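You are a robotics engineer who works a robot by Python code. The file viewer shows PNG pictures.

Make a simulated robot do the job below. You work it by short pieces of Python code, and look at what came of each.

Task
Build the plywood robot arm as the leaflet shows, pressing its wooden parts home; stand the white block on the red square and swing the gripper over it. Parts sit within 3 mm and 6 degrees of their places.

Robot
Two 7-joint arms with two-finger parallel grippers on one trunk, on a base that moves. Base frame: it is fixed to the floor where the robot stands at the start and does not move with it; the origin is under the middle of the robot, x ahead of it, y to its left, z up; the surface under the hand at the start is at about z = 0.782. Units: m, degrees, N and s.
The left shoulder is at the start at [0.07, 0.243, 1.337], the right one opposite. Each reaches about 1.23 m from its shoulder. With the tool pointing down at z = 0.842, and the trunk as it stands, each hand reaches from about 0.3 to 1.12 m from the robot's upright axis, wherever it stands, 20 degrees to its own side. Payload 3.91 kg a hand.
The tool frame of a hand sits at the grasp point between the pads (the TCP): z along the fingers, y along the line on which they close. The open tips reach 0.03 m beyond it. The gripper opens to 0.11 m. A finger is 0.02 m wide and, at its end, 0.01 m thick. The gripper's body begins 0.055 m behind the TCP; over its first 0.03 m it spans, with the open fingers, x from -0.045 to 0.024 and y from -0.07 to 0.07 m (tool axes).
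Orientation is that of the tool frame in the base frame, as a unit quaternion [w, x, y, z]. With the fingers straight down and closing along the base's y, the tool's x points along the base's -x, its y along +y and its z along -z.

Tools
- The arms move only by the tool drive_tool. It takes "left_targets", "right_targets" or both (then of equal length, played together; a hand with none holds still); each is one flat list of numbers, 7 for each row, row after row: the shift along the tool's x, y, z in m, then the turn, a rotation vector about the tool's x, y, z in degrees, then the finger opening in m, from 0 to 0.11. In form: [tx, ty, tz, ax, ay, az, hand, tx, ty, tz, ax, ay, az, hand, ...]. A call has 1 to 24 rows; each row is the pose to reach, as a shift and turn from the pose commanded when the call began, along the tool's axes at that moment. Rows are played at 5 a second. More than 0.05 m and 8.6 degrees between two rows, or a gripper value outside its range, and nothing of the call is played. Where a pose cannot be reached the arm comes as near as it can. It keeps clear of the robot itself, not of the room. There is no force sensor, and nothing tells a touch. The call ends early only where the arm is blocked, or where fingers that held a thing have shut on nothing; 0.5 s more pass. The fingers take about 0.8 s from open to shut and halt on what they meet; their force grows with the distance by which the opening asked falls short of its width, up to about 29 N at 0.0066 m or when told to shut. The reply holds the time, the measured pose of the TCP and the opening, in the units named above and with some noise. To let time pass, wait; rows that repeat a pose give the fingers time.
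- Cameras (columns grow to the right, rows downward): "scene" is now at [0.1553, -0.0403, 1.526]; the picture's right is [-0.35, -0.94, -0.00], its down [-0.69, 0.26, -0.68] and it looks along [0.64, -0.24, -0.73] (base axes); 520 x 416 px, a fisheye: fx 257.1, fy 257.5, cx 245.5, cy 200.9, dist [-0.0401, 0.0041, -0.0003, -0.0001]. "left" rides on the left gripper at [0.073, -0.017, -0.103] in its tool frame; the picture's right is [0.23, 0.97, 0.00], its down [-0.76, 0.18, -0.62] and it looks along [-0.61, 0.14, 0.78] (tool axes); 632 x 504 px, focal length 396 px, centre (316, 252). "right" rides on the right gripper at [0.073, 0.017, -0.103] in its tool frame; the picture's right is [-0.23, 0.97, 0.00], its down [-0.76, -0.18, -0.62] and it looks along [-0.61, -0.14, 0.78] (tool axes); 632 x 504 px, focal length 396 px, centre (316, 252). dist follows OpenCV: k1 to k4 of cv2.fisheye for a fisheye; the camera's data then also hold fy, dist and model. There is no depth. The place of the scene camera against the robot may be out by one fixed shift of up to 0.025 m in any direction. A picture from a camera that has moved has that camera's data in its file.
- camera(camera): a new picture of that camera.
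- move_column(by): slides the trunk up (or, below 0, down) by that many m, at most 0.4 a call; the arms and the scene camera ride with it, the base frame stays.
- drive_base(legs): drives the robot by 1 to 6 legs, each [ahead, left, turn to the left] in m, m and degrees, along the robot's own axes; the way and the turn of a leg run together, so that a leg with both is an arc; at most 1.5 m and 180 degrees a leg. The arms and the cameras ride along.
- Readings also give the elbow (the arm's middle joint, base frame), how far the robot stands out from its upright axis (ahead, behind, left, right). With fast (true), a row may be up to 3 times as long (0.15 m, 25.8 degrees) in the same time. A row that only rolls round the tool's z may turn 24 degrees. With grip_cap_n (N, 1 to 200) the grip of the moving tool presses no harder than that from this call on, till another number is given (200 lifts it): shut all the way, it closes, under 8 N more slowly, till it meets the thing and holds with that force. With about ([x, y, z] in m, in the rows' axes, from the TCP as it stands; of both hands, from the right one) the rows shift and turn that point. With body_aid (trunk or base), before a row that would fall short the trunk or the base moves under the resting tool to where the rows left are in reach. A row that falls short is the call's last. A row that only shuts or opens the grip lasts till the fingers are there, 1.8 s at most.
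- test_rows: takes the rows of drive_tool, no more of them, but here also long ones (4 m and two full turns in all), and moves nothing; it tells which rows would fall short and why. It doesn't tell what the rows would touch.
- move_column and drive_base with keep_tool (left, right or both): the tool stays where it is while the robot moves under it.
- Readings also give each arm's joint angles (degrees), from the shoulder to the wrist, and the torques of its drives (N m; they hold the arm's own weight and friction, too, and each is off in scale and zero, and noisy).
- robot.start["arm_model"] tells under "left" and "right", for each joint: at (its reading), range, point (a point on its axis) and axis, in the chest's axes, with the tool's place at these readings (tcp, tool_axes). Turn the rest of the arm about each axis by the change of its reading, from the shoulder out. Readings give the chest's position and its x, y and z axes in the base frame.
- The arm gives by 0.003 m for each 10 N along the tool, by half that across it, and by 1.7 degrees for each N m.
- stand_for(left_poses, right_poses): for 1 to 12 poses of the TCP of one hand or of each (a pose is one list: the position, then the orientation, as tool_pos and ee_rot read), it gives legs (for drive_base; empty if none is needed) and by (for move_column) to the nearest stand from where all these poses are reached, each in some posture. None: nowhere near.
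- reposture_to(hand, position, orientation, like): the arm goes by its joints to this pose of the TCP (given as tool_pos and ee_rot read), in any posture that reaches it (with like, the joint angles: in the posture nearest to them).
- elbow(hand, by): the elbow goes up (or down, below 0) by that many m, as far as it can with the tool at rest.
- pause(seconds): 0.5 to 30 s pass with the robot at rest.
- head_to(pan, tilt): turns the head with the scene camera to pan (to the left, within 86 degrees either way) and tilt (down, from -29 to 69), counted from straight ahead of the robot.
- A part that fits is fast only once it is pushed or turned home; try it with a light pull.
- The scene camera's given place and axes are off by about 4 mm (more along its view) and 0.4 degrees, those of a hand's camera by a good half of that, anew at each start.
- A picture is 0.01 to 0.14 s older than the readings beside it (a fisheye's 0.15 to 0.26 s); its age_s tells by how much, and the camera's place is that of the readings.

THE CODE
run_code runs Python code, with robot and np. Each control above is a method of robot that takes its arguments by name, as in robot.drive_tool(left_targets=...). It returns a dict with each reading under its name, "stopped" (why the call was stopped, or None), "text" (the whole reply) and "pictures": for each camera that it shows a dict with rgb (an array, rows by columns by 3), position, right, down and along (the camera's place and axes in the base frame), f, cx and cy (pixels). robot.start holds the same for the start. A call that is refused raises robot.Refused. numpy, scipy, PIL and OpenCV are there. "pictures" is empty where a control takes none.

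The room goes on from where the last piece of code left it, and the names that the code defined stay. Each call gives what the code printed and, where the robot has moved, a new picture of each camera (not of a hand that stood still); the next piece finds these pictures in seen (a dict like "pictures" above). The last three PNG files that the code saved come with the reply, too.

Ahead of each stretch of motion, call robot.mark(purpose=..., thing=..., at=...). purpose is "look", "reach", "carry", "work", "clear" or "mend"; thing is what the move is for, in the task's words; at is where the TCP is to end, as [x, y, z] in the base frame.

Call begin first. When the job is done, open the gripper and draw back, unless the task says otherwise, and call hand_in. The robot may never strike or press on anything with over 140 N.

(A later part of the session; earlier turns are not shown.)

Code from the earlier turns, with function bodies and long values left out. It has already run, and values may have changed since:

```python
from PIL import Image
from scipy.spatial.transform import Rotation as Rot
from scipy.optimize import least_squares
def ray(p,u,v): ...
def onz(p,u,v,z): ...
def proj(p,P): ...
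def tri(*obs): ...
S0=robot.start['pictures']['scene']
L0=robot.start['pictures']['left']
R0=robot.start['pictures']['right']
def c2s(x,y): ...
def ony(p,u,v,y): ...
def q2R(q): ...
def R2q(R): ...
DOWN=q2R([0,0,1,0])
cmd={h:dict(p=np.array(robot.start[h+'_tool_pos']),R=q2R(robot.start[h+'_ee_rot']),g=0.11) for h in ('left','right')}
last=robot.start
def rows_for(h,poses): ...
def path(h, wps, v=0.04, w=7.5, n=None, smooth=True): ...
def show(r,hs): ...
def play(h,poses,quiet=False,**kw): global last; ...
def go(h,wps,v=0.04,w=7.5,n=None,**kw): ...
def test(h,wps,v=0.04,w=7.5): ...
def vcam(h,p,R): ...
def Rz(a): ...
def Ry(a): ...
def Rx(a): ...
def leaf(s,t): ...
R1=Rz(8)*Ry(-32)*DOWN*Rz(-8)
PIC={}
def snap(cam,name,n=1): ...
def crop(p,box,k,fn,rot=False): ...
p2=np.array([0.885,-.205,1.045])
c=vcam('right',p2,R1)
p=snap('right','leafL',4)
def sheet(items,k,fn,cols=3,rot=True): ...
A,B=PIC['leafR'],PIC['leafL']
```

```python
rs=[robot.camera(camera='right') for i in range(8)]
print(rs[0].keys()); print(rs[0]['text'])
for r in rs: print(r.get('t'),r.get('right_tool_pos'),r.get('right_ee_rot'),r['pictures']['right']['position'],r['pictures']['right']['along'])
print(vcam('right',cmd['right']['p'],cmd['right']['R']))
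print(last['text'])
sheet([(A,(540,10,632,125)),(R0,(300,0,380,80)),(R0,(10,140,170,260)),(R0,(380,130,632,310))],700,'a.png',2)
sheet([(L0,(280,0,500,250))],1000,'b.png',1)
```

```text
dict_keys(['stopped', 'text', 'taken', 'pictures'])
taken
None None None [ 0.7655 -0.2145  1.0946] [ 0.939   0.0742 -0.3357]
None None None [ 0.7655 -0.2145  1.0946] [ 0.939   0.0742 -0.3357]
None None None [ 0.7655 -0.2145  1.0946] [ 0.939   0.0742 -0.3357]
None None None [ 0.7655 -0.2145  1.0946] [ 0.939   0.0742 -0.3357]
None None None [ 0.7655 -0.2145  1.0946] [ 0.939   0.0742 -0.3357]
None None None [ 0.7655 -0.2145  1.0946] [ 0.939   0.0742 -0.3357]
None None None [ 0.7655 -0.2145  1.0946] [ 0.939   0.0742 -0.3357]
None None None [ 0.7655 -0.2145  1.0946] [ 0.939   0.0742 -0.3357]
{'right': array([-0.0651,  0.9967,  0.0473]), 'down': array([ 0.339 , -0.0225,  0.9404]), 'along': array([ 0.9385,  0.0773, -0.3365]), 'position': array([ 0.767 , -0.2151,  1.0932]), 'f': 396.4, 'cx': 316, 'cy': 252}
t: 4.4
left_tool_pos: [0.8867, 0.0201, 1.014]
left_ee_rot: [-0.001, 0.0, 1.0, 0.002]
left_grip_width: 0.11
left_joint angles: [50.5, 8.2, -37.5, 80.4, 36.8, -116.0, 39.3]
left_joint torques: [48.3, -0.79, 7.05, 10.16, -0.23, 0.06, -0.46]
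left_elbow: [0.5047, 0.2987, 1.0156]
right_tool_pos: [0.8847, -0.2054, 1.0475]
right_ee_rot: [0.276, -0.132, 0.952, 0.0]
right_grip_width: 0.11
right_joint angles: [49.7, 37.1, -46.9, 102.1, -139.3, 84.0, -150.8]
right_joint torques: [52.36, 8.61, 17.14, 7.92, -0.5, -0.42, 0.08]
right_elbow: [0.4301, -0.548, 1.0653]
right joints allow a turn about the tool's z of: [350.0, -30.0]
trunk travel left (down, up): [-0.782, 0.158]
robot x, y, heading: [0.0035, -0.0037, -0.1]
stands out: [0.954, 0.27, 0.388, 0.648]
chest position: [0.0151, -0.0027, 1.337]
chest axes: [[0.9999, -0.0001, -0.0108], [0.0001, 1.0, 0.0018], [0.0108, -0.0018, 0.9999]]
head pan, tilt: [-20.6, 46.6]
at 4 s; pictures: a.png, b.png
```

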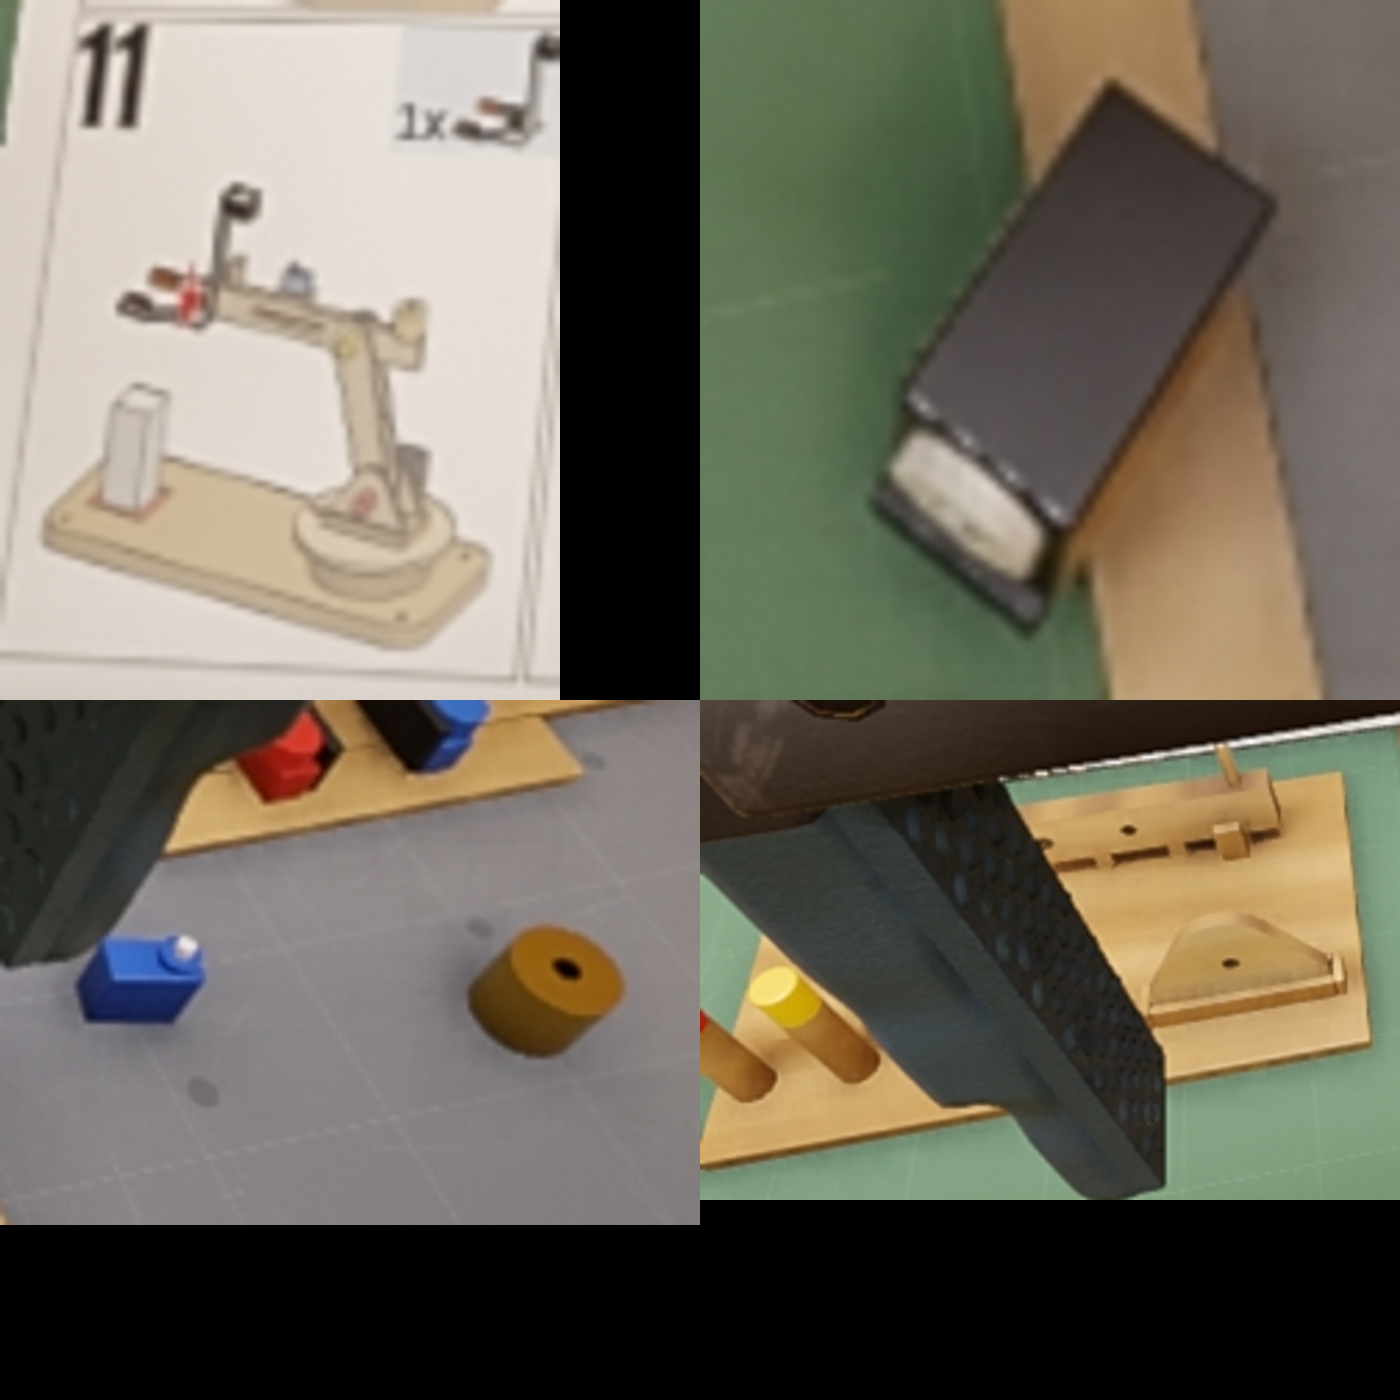

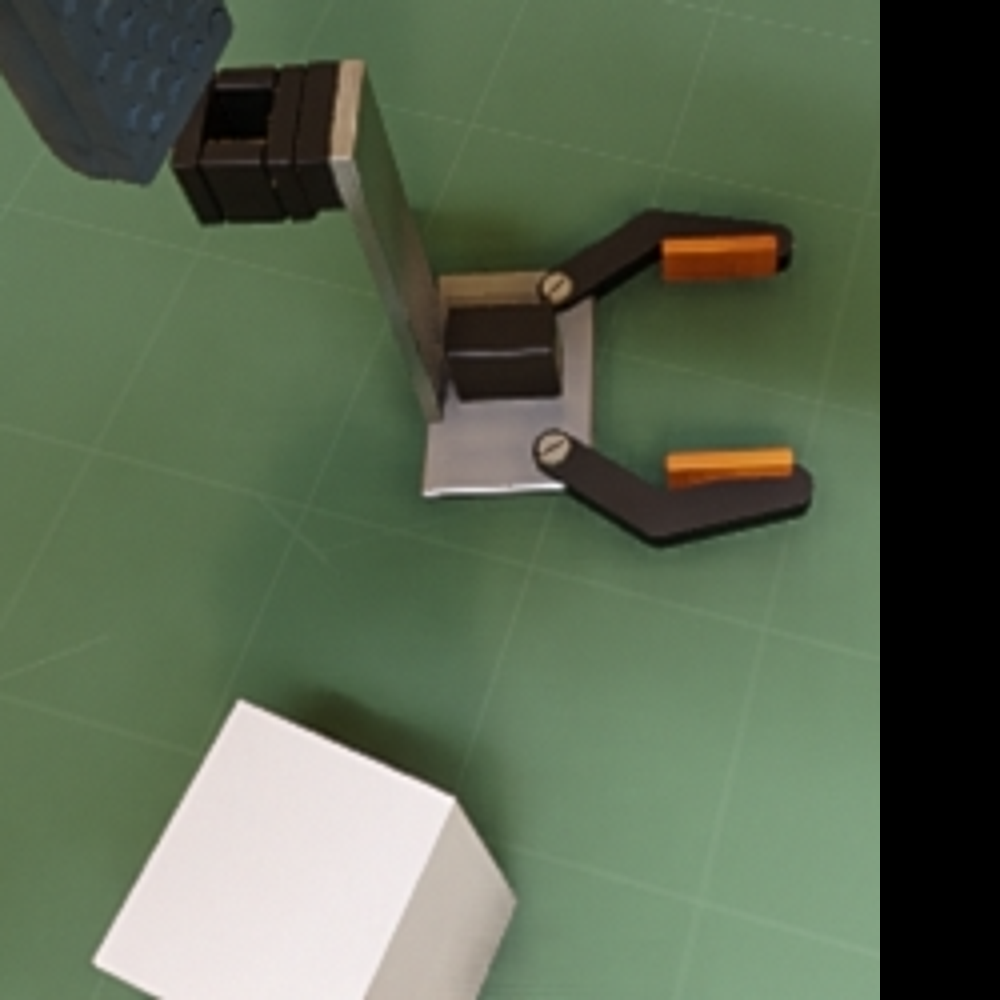

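```python
p=snap('scene','s1',6)
crop(S0,(270,90,520,250),6,'a.png')
crop(p,(70,120,300,310),6,'b.png')
Image.fromarray(L0['rgb']).rotate(180).resize((1264,1008),Image.BICUBIC).save('c.png')
```

```text
at 4 s; pictures: a.png, b.png, c.png
```

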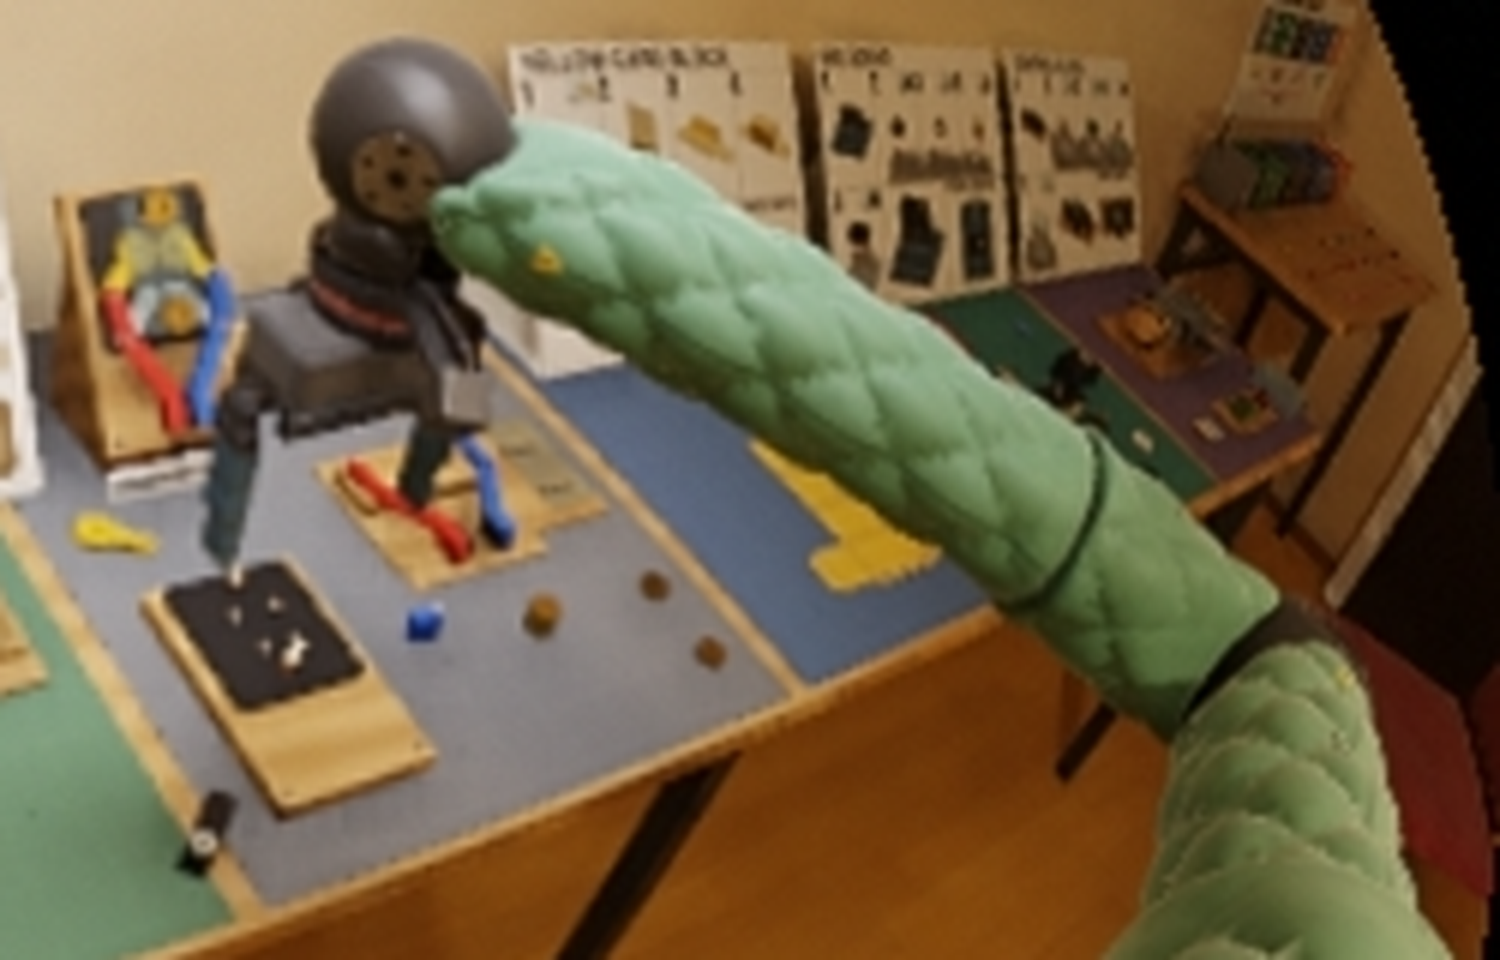

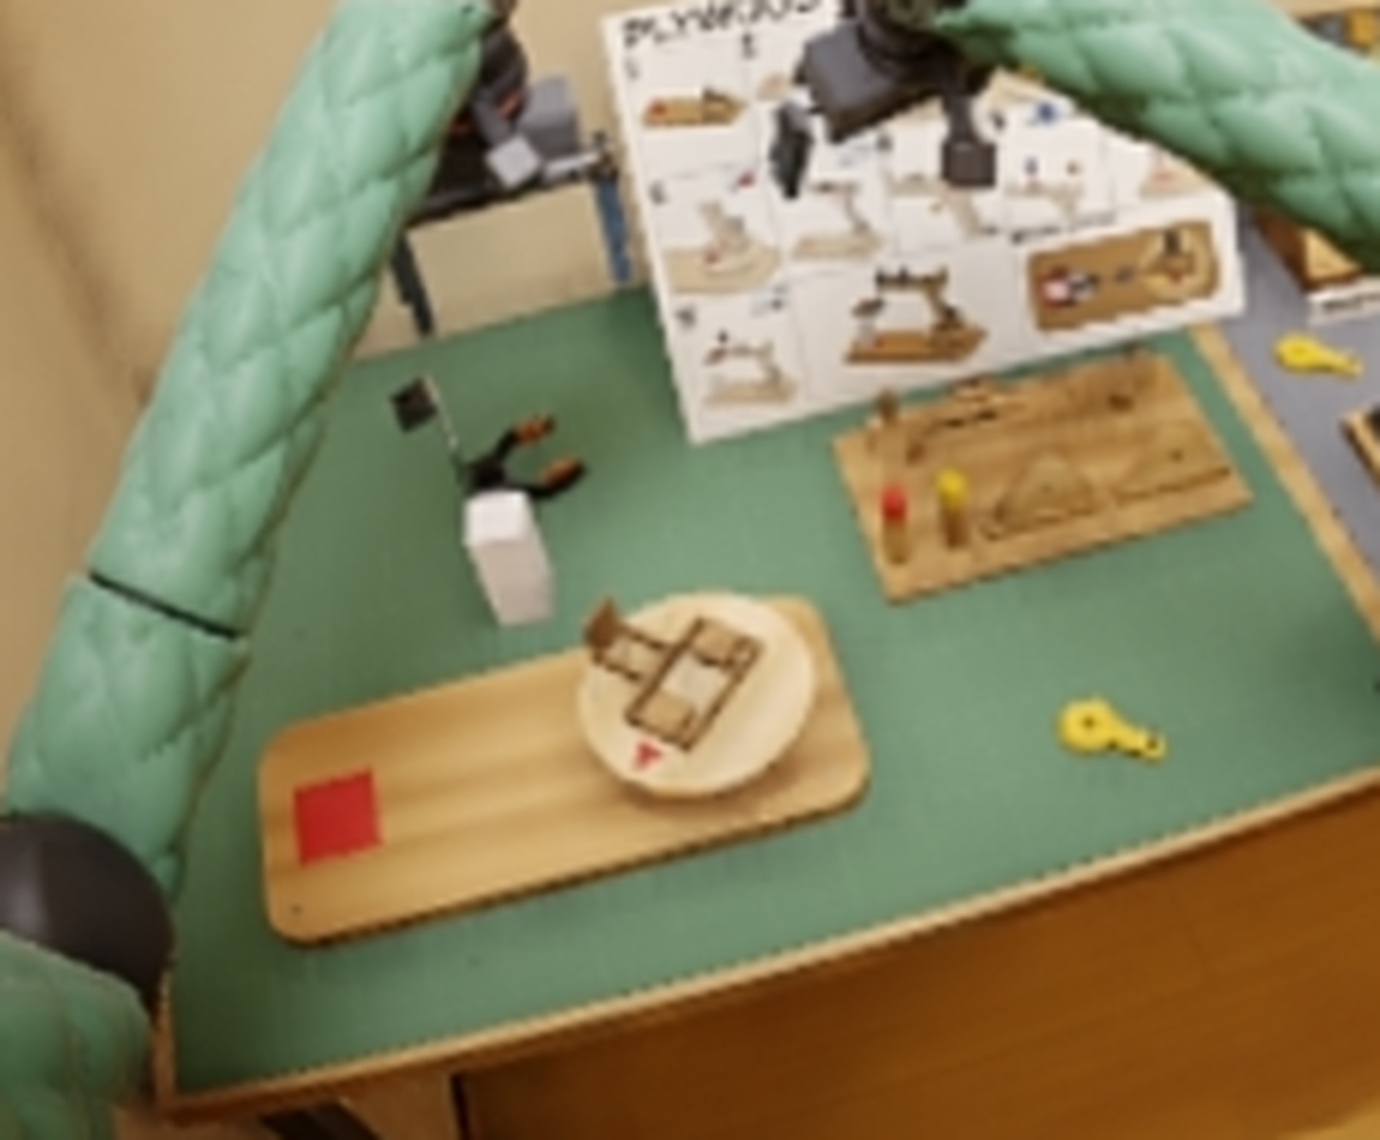

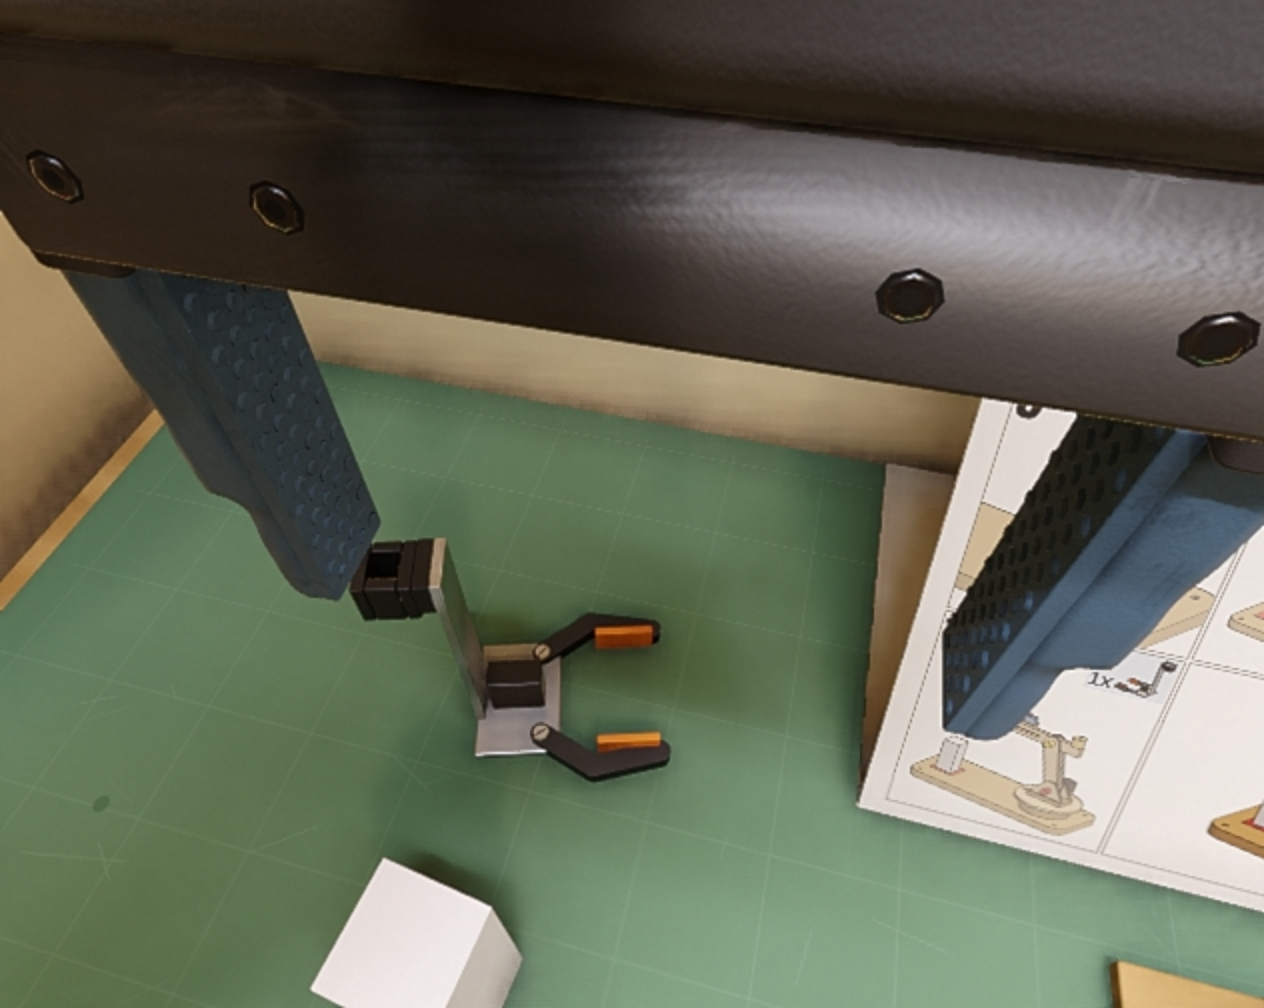

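```python
crop(p,(270,90,520,250),6,'a.png')
for uv in [(100,230),(105,200),(120,170),(95,260),(125,190),(97,303)]: print(uv,onz(S0,*uv,.782))
for uv in [(632,205),(632,0),(550,300),(0,0)]: print(uv,onz(L0,*uv,.782))
crop(p,(40,130,170,320),6,'b.png')
```

```text
(100, 230) [0.8591 0.3242 0.782 ]
(105, 200) [1.0286 0.3039 0.782 ]
(120, 170) [1.2188 0.2289 0.782 ]
(95, 260) [0.7186 0.3476 0.782 ]
(125, 190) [1.0558 0.2017 0.782 ]
(97, 303) [0.5402 0.3482 0.782 ]
(632, 205) [0.9447 0.356  0.782 ]
(632, 0) [0.797  0.2339 0.782 ]
(550, 300) [1.0811 0.3548 0.782 ]
(0, 0) [ 0.9001 -0.2069  0.782 ]
at 4 s; pictures: a.png, b.png
```

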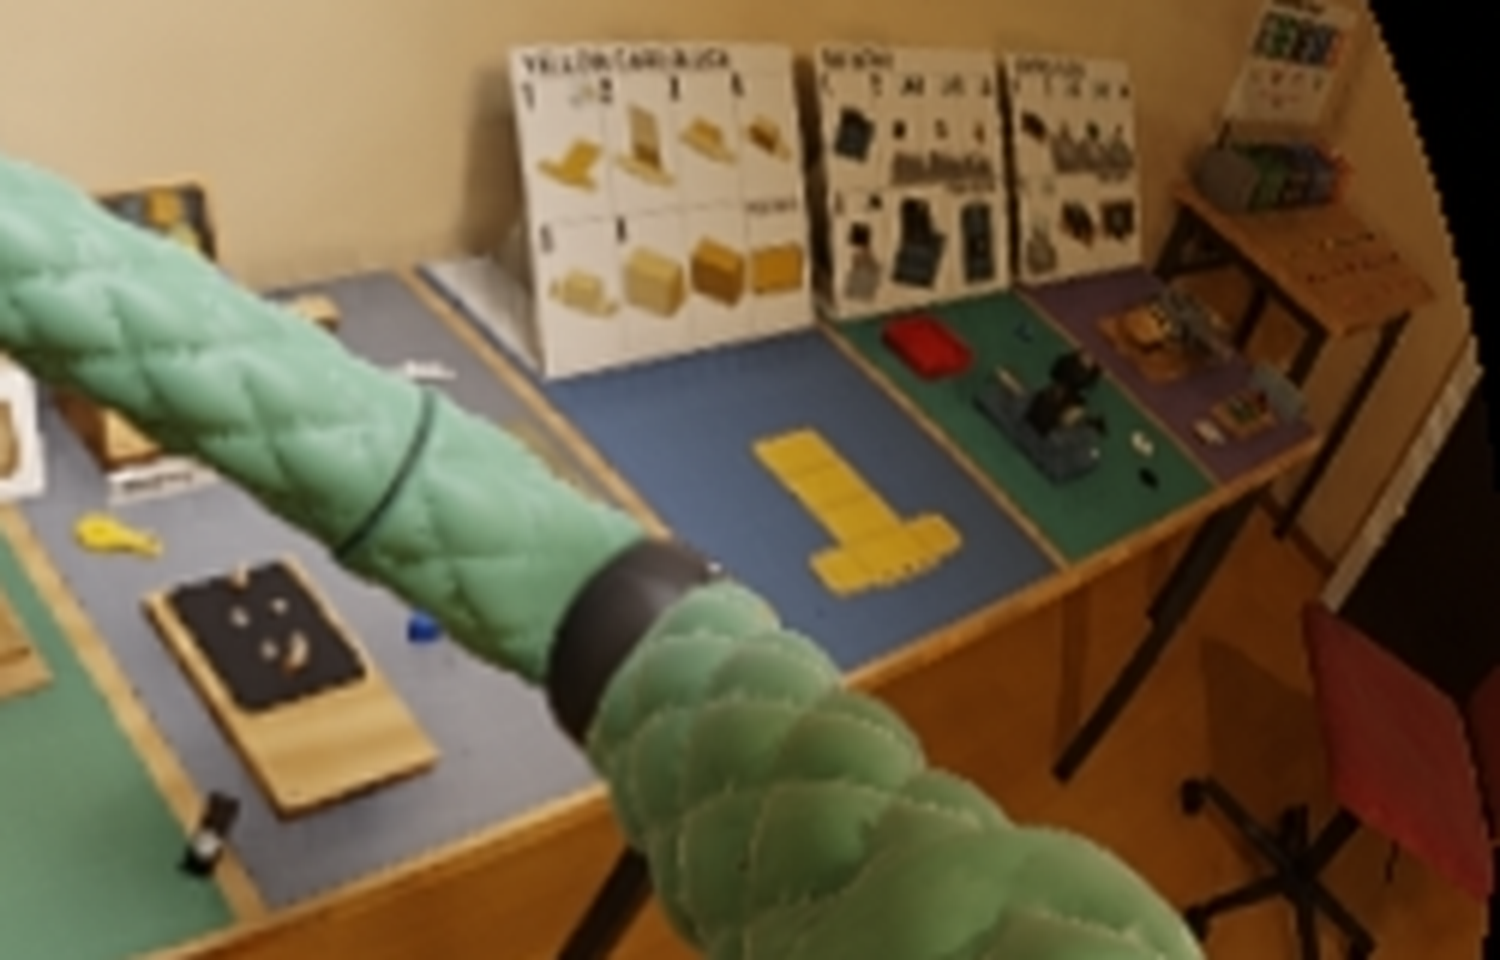

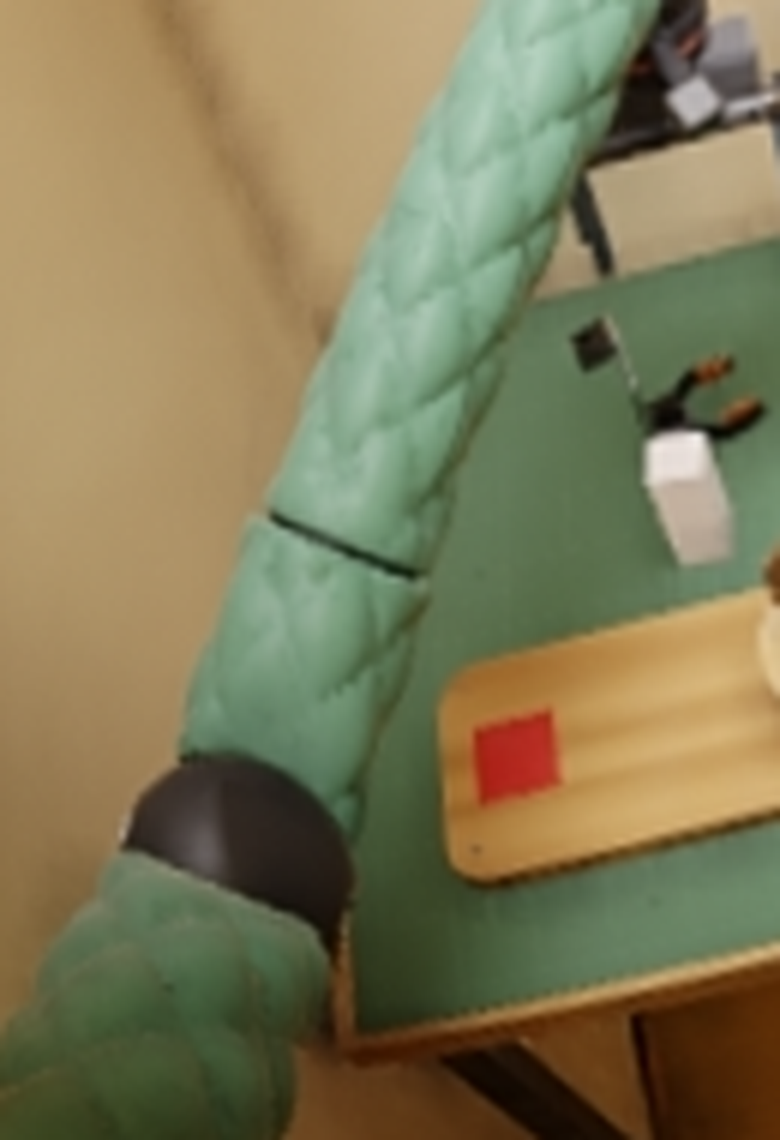

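```python
print('wood?',onz(p,322,142,.79),'white thing',onz(p,341,152,.79))
print('blue',onz(R0,137,196,.795),onz(S0,340.5,193.5,.795),'weight',onz(R0,44,193,.795),onz(S0,360,192,.795),'servo',onz(R0,335,42,.82))
crop(p,(100,280,260,416),6,'a.png')
for uv in [(156,348),(166,385),(163,372),(200,330),(260,312)]: print(uv,onz(p,*uv,0))
print(robot.start['arm_model']['left']['range'])
```

```text
wood? [ 1.0528 -0.81    0.79  ] white thing [ 0.945 -0.861  0.79 ]
blue [ 0.6873 -0.6744  0.795 ] [ 0.6894 -0.668   0.795 ] weight [ 0.6609 -0.7717  0.795 ] [ 0.6645 -0.7633  0.795 ] servo [ 0.5823 -0.4318  0.82  ]
(156, 348) [0.5489 0.3832 0.    ]
(166, 385) [0.3047 0.3874 0.    ]
(163, 372) [0.389  0.3813 0.    ]
(200, 330) [0.5943 0.0853 0.    ]
(260, 312) [ 0.5867 -0.2963  0.    ]
[[-66.0, 170.0], [-23.0, 147.0], [-147.0, 147.0], [2.0, 144.0], [-164.0, 164.0], [-115.0, 115.0], [-172.0, 172.0]]
at 4 s; pictures: a.png
```

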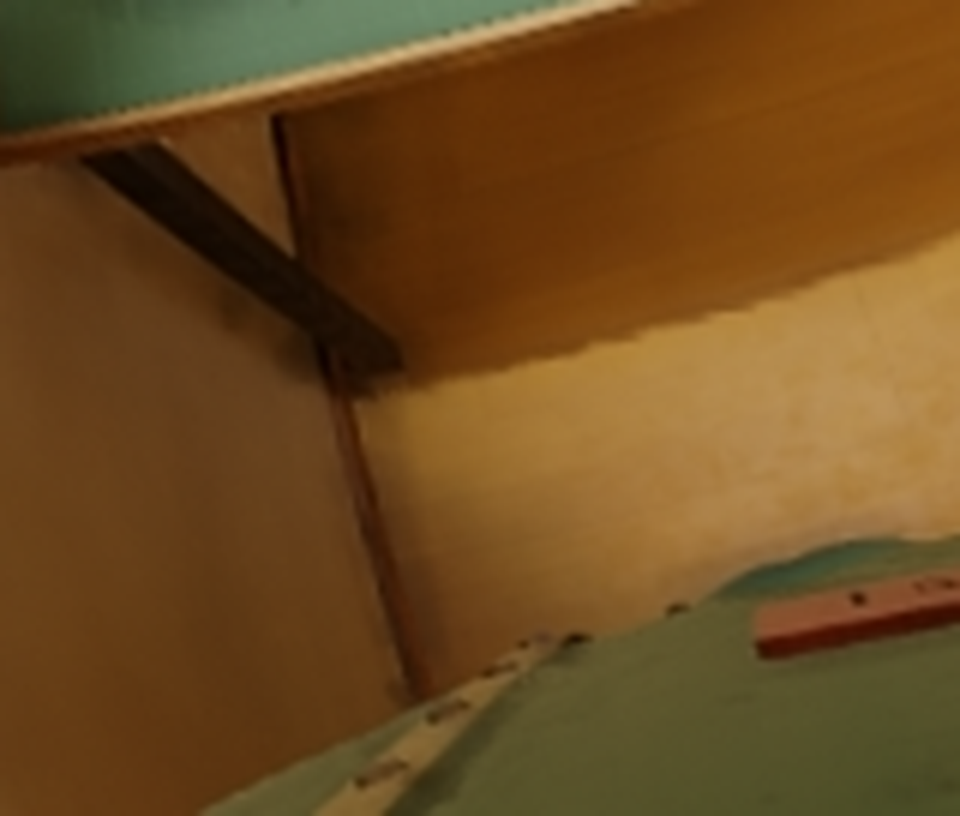

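```python
robot.mark(purpose='reach',thing='turntable of the plywood robot arm',at=[0.694,-0.023,0.86])
r=robot.drive_base(legs=[[0.05,-0.40,0]],keep_tool='both');last=r
print(r['text'])
r=robot.head_to(pan=10,tilt=47);last=r
print(r['text'])
```

```text
t: 12.8
left_tool_pos: [0.8863, 0.0281, 1.0121]
left_ee_rot: [-0.001, -0.003, 1.0, 0.001]
left_grip_width: 0.11
left_joint angles: [41.6, 38.8, -25.9, 90.6, 50.4, -113.2, 22.1]
left_joint torques: [40.08, 18.71, 10.59, 7.25, -0.03, 0.23, -0.32]
left_elbow: [0.4276, 0.1706, 1.0361]
right_tool_pos: [0.8859, -0.1971, 1.047]
right_ee_rot: [0.276, -0.136, 0.951, 0.0]
right_grip_width: 0.11
right_joint angles: [56.4, 4.5, -60.7, 90.4, -154.7, 94.4, -133.0]
right_joint torques: [58.52, -6.68, 15.14, 10.9, -0.8, -0.27, 0.09]
right_elbow: [0.5845, -0.6495, 1.0522]
trunk travel left (down, up): [-0.781, 0.159]
robot x, y, heading: [0.0496, -0.3981, 0.2]
stands out: [0.9, 0.27, 0.668, 0.333]
chest position: [0.0649, -0.3946, 1.3347]
chest axes: [[0.9999, 0.0059, -0.0104], [-0.006, 1.0, -0.0031], [0.0103, 0.0031, 0.9999]]
head pan, tilt: [-20.6, 46.6]
t: 14.2
left_tool_pos: [0.8861, 0.0286, 1.012]
left_ee_rot: [-0.001, -0.003, 1.0, 0.001]
left_grip_width: 0.11
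left_joint angles: [41.6, 38.8, -25.9, 90.6, 50.4, -113.2, 22.1]
left_joint torques: [40.8, 19.23, 10.62, 7.61, -0.03, 0.21, -0.46]
left_elbow: [0.4276, 0.1706, 1.0361]
right_tool_pos: [0.8858, -0.1966, 1.0471]
right_ee_rot: [0.276, -0.137, 0.951, 0.0]
right_grip_width: 0.11
right_joint angles: [56.4, 4.5, -60.7, 90.4, -154.7, 94.4, -133.0]
right_joint torques: [58.41, -6.92, 15.49, 11.17, -0.69, -0.25, 0.02]
right_elbow: [0.5845, -0.6495, 1.0522]
trunk travel left (down, up): [-0.781, 0.159]
robot x, y, heading: [0.0496, -0.398, 0.2]
stands out: [0.9, 0.27, 0.669, 0.332]
chest position: [0.0643, -0.3935, 1.3344]
chest axes: [[0.9999, 0.006, -0.0103], [-0.006, 1.0, -0.0036], [0.0103, 0.0037, 0.9999]]
head pan, tilt: [9.9, 47.0]
at 14 s; pictures: scene, right, left
```

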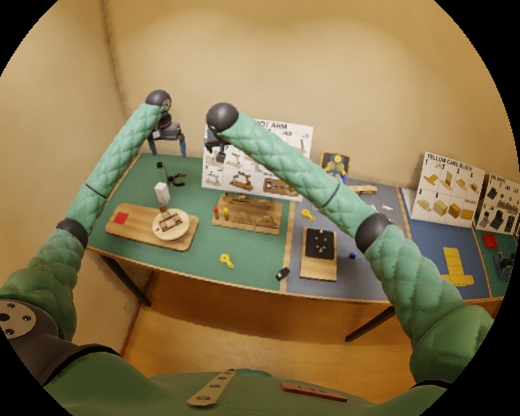

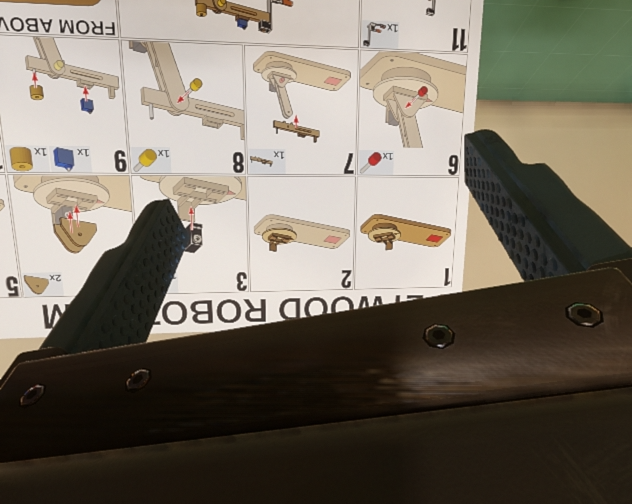

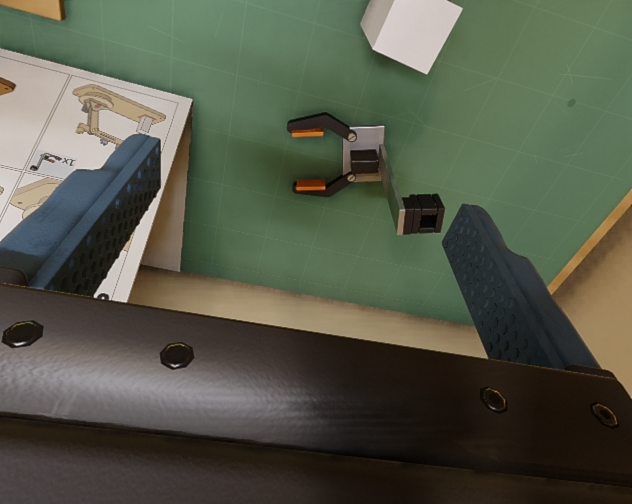

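```python
def sync(r=None):
    r=r or last
    for h in ('left','right'):
        cmd[h]['p']=np.array(r[h+'_tool_pos']);cmd[h]['R']=q2R(r[h+'_ee_rot'])
sync()
snap('left','L1',4);snap('right','leafL2',4);S2=snap('scene','s2',6)
PIC['L0']=L0;PIC['R0']=R0;PIC['S0']=S0
AM=robot.start['arm_model']
def fk(h,q,r=None):
    r=r or last;m=AM[h];R=Rot.identity();t=np.zeros(3);pts=[]
    for i in range(7):
        p=np.array(m['point'][i]);pts.append(R.apply(p)+t)
        Ri=Rot.from_rotvec(np.radians(q[i]-m['at'][i])*np.array(m['axis'][i]))
        t=t+R.apply(p-Ri.apply(p));R=R*Ri
    C=Rot.from_matrix(np.array(r['chest axes']).T);c=np.array(r['chest position'])
    return C.apply(R.apply(m['tcp'])+t)+c, C*R*Rot.from_matrix(np.array(m['tool_axes']).T), C.apply(np.array(pts))+c
for h in cmd:
    p_,R_,pts=fk(h,last[h+'_joint angles']);print(h,p_,R2q(R_),pts[3])
def ik(h,p,R,q0):
    q0=np.array(q0,float);rg=np.array(AM[h]['range'])
    def f(q):
        a,b,_=fk(h,q);return np.r_[(a-p)*1000,np.degrees((b*R.inv()).as_rotvec())*5,(q-q0)*0.02]
    s=least_squares(f,np.clip(q0,rg[:,0]+.1,rg[:,1]-.1),bounds=(rg[:,0],rg[:,1]),max_nfev=30);return s.x,np.linalg.norm(s.fun[:6])
def sim(h,wps,every=3):
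    q=last[h+'_joint angles'];ps=path(h,wps)
    for i,(p,R,g) in enumerate(ps):
        q,e=ik(h,p,R,q)
        if i%every==every-1 or i==len(ps)-1: print(i,p,np.round(q),'elbow',fk(h,q)[2][3],'res',round(e,1))
def go2(wl,wr,v=0.04,w=7.5,**kw):
    global last
    n=max(len(path('left',wl,v,w)),len(path('right',wr,v,w)))
    PL,PR=path('left',wl,v,w,n),path('right',wr,v,w,n)
    for i in range(0,n,24):
        a,b=PL[i:i+24],PR[i:i+24]
        r=robot.drive_tool(left_targets=rows_for('left',a),right_targets=rows_for('right',b),**kw);last=r
        for h,ch in (('left',a),('right',b)): cmd[h]=dict(p=np.array(ch[-1][0]),R=ch[-1][1],g=ch[-1][2])
        if r['stopped']: print(r['text']);sync();return r
    show(r,['left','right']);return r
sim('left',[([0.70,-0.01,1.0],Rz(20)*DOWN,None),([0.694,-0.023,.86],Rz(50)*DOWN,None)])
sim('right',[([0.775,-0.27,1.0],DOWN,None)])
crop(S2,(90,140,400,300),5,'a.png')
print(tri((S0,*c2s(515,870)),(S2,171,225)))
```

```text
left [0.8758 0.0338 1.0178] [0.0031166626212255624, -0.003574326594234202, 0.999988175947405, -0.0010763683780697574] [0.4302 0.1802 1.0298]
right [ 0.8752 -0.1922  1.054 ] [0.2797492460360163, -0.13753568441369773, 0.950168335871516, -0.002104367432372169] [ 0.5848 -0.6401  1.0516]
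2 [0.791  0.0089 1.0059] [  33.   42.  -23.  104.   53. -115.   39.] elbow [0.3722 0.2056 1.0056] res 0.0
5 [ 0.6991 -0.0119  0.9792] [  23.   45.  -20.  116.   55. -114.   59.] elbow [0.3008 0.2287 0.9849] res 0.0
8 [ 0.6947 -0.0214  0.877 ] [  15.   40.  -19.  112.   45. -108.   76.] elbow [0.2626 0.194  0.9352] res 0.0
9 [ 0.694 -0.023  0.86 ] [  14.   40.  -19.  111.   44. -107.   79.] elbow [0.2565 0.187  0.9273] res 0.0
2 [ 0.8304 -0.2333  1.0235] [  52.    5.  -56.   92. -146.  106. -127.] elbow [ 0.5634 -0.6493  1.0201] res 0.0
5 [ 0.775 -0.27   1.   ] [  49.    8.  -54.   95. -132.  115. -116.] elbow [ 0.5477 -0.6744  1.0017] res 0.0
(array([ 0.6894, -0.0234,  0.821 ]), [3.24, 3.24])
at 14 s; pictures: a.png
```

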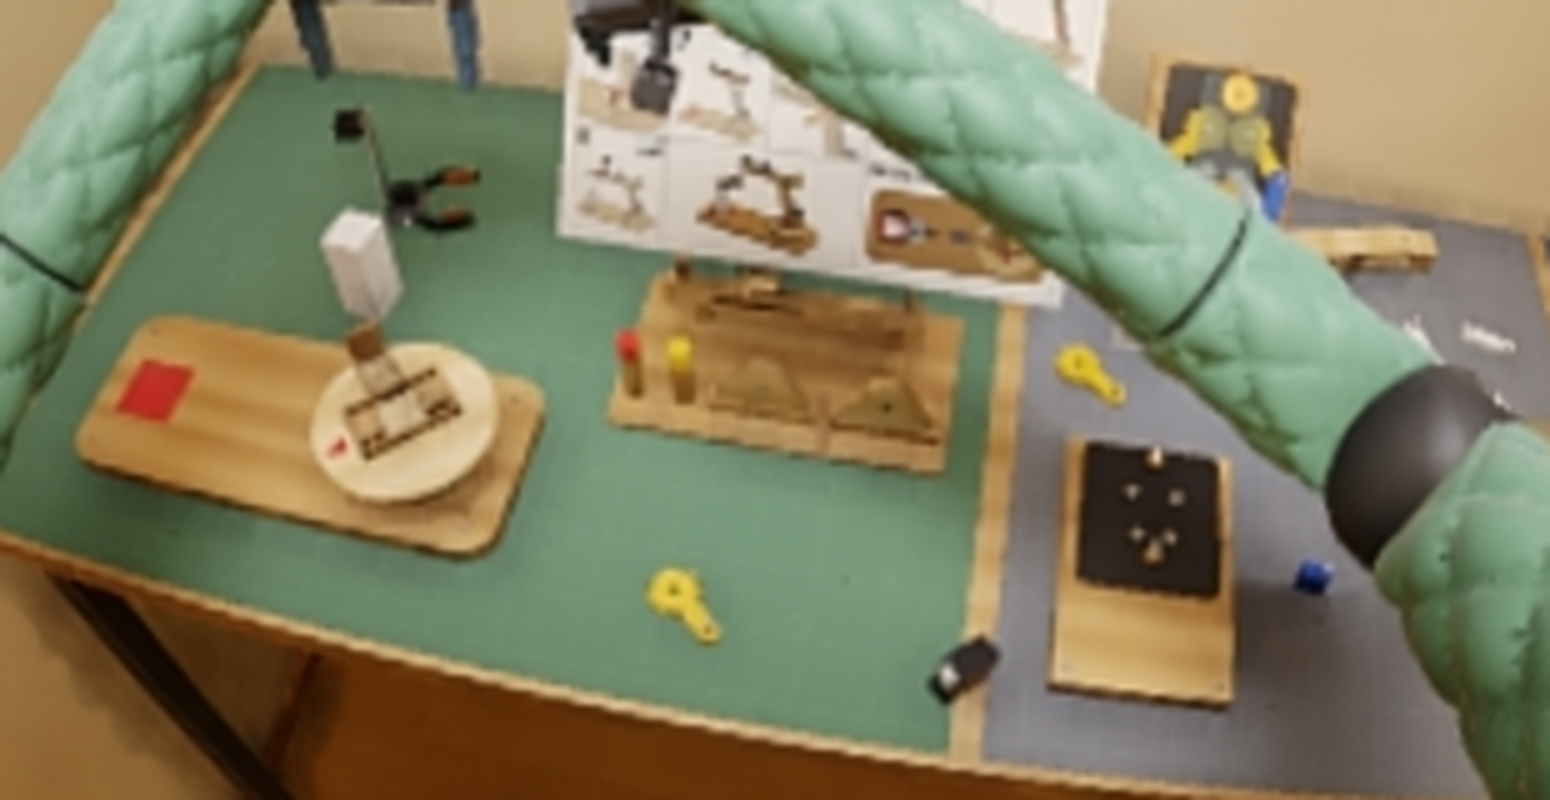

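```python
robot.mark(purpose='reach',thing='turntable of the plywood robot arm',at=[0.694,-0.023,0.86])
r=go2([([0.705,0.0,1.0],Rz(15)*DOWN,None)],[([0.785,-0.255,0.975],DOWN,None)])
def info(r=None):
    r=r or last
    for h in ('left','right'): print(h,r[h+'_joint angles'],'elbow',r[h+'_elbow'])
info()
crop(snap('left','L2',4),(0,0,632,360),2.5,'a.png',True);crop(snap('right','R2',4),(0,0,632,360),2.5,'b.png',True)
```

```text
left t 16.6 pos [ 0.7028 -0.001   1.0032] err mm [-2.2 -1.   3.2] rot err [ 0.21  0.14 -0.18] grip 0.11 stop None
right t 16.6 pos [ 0.7833 -0.259   0.9762] err mm [-1.7 -4.   1.2] rot err [0.   0.23 0.11] grip 0.11 stop None
left [33.8, 59.4, -36.4, 117.0, 67.5, -102.3, 56.9] elbow [0.3053, 0.2986, 1.1067]
right [61.4, 12.9, -71.6, 93.0, -118.1, 101.3, -107.1] elbow [0.5971, -0.7226, 1.0884]
at 17 s; pictures: scene, right, left, a.png, b.png
```

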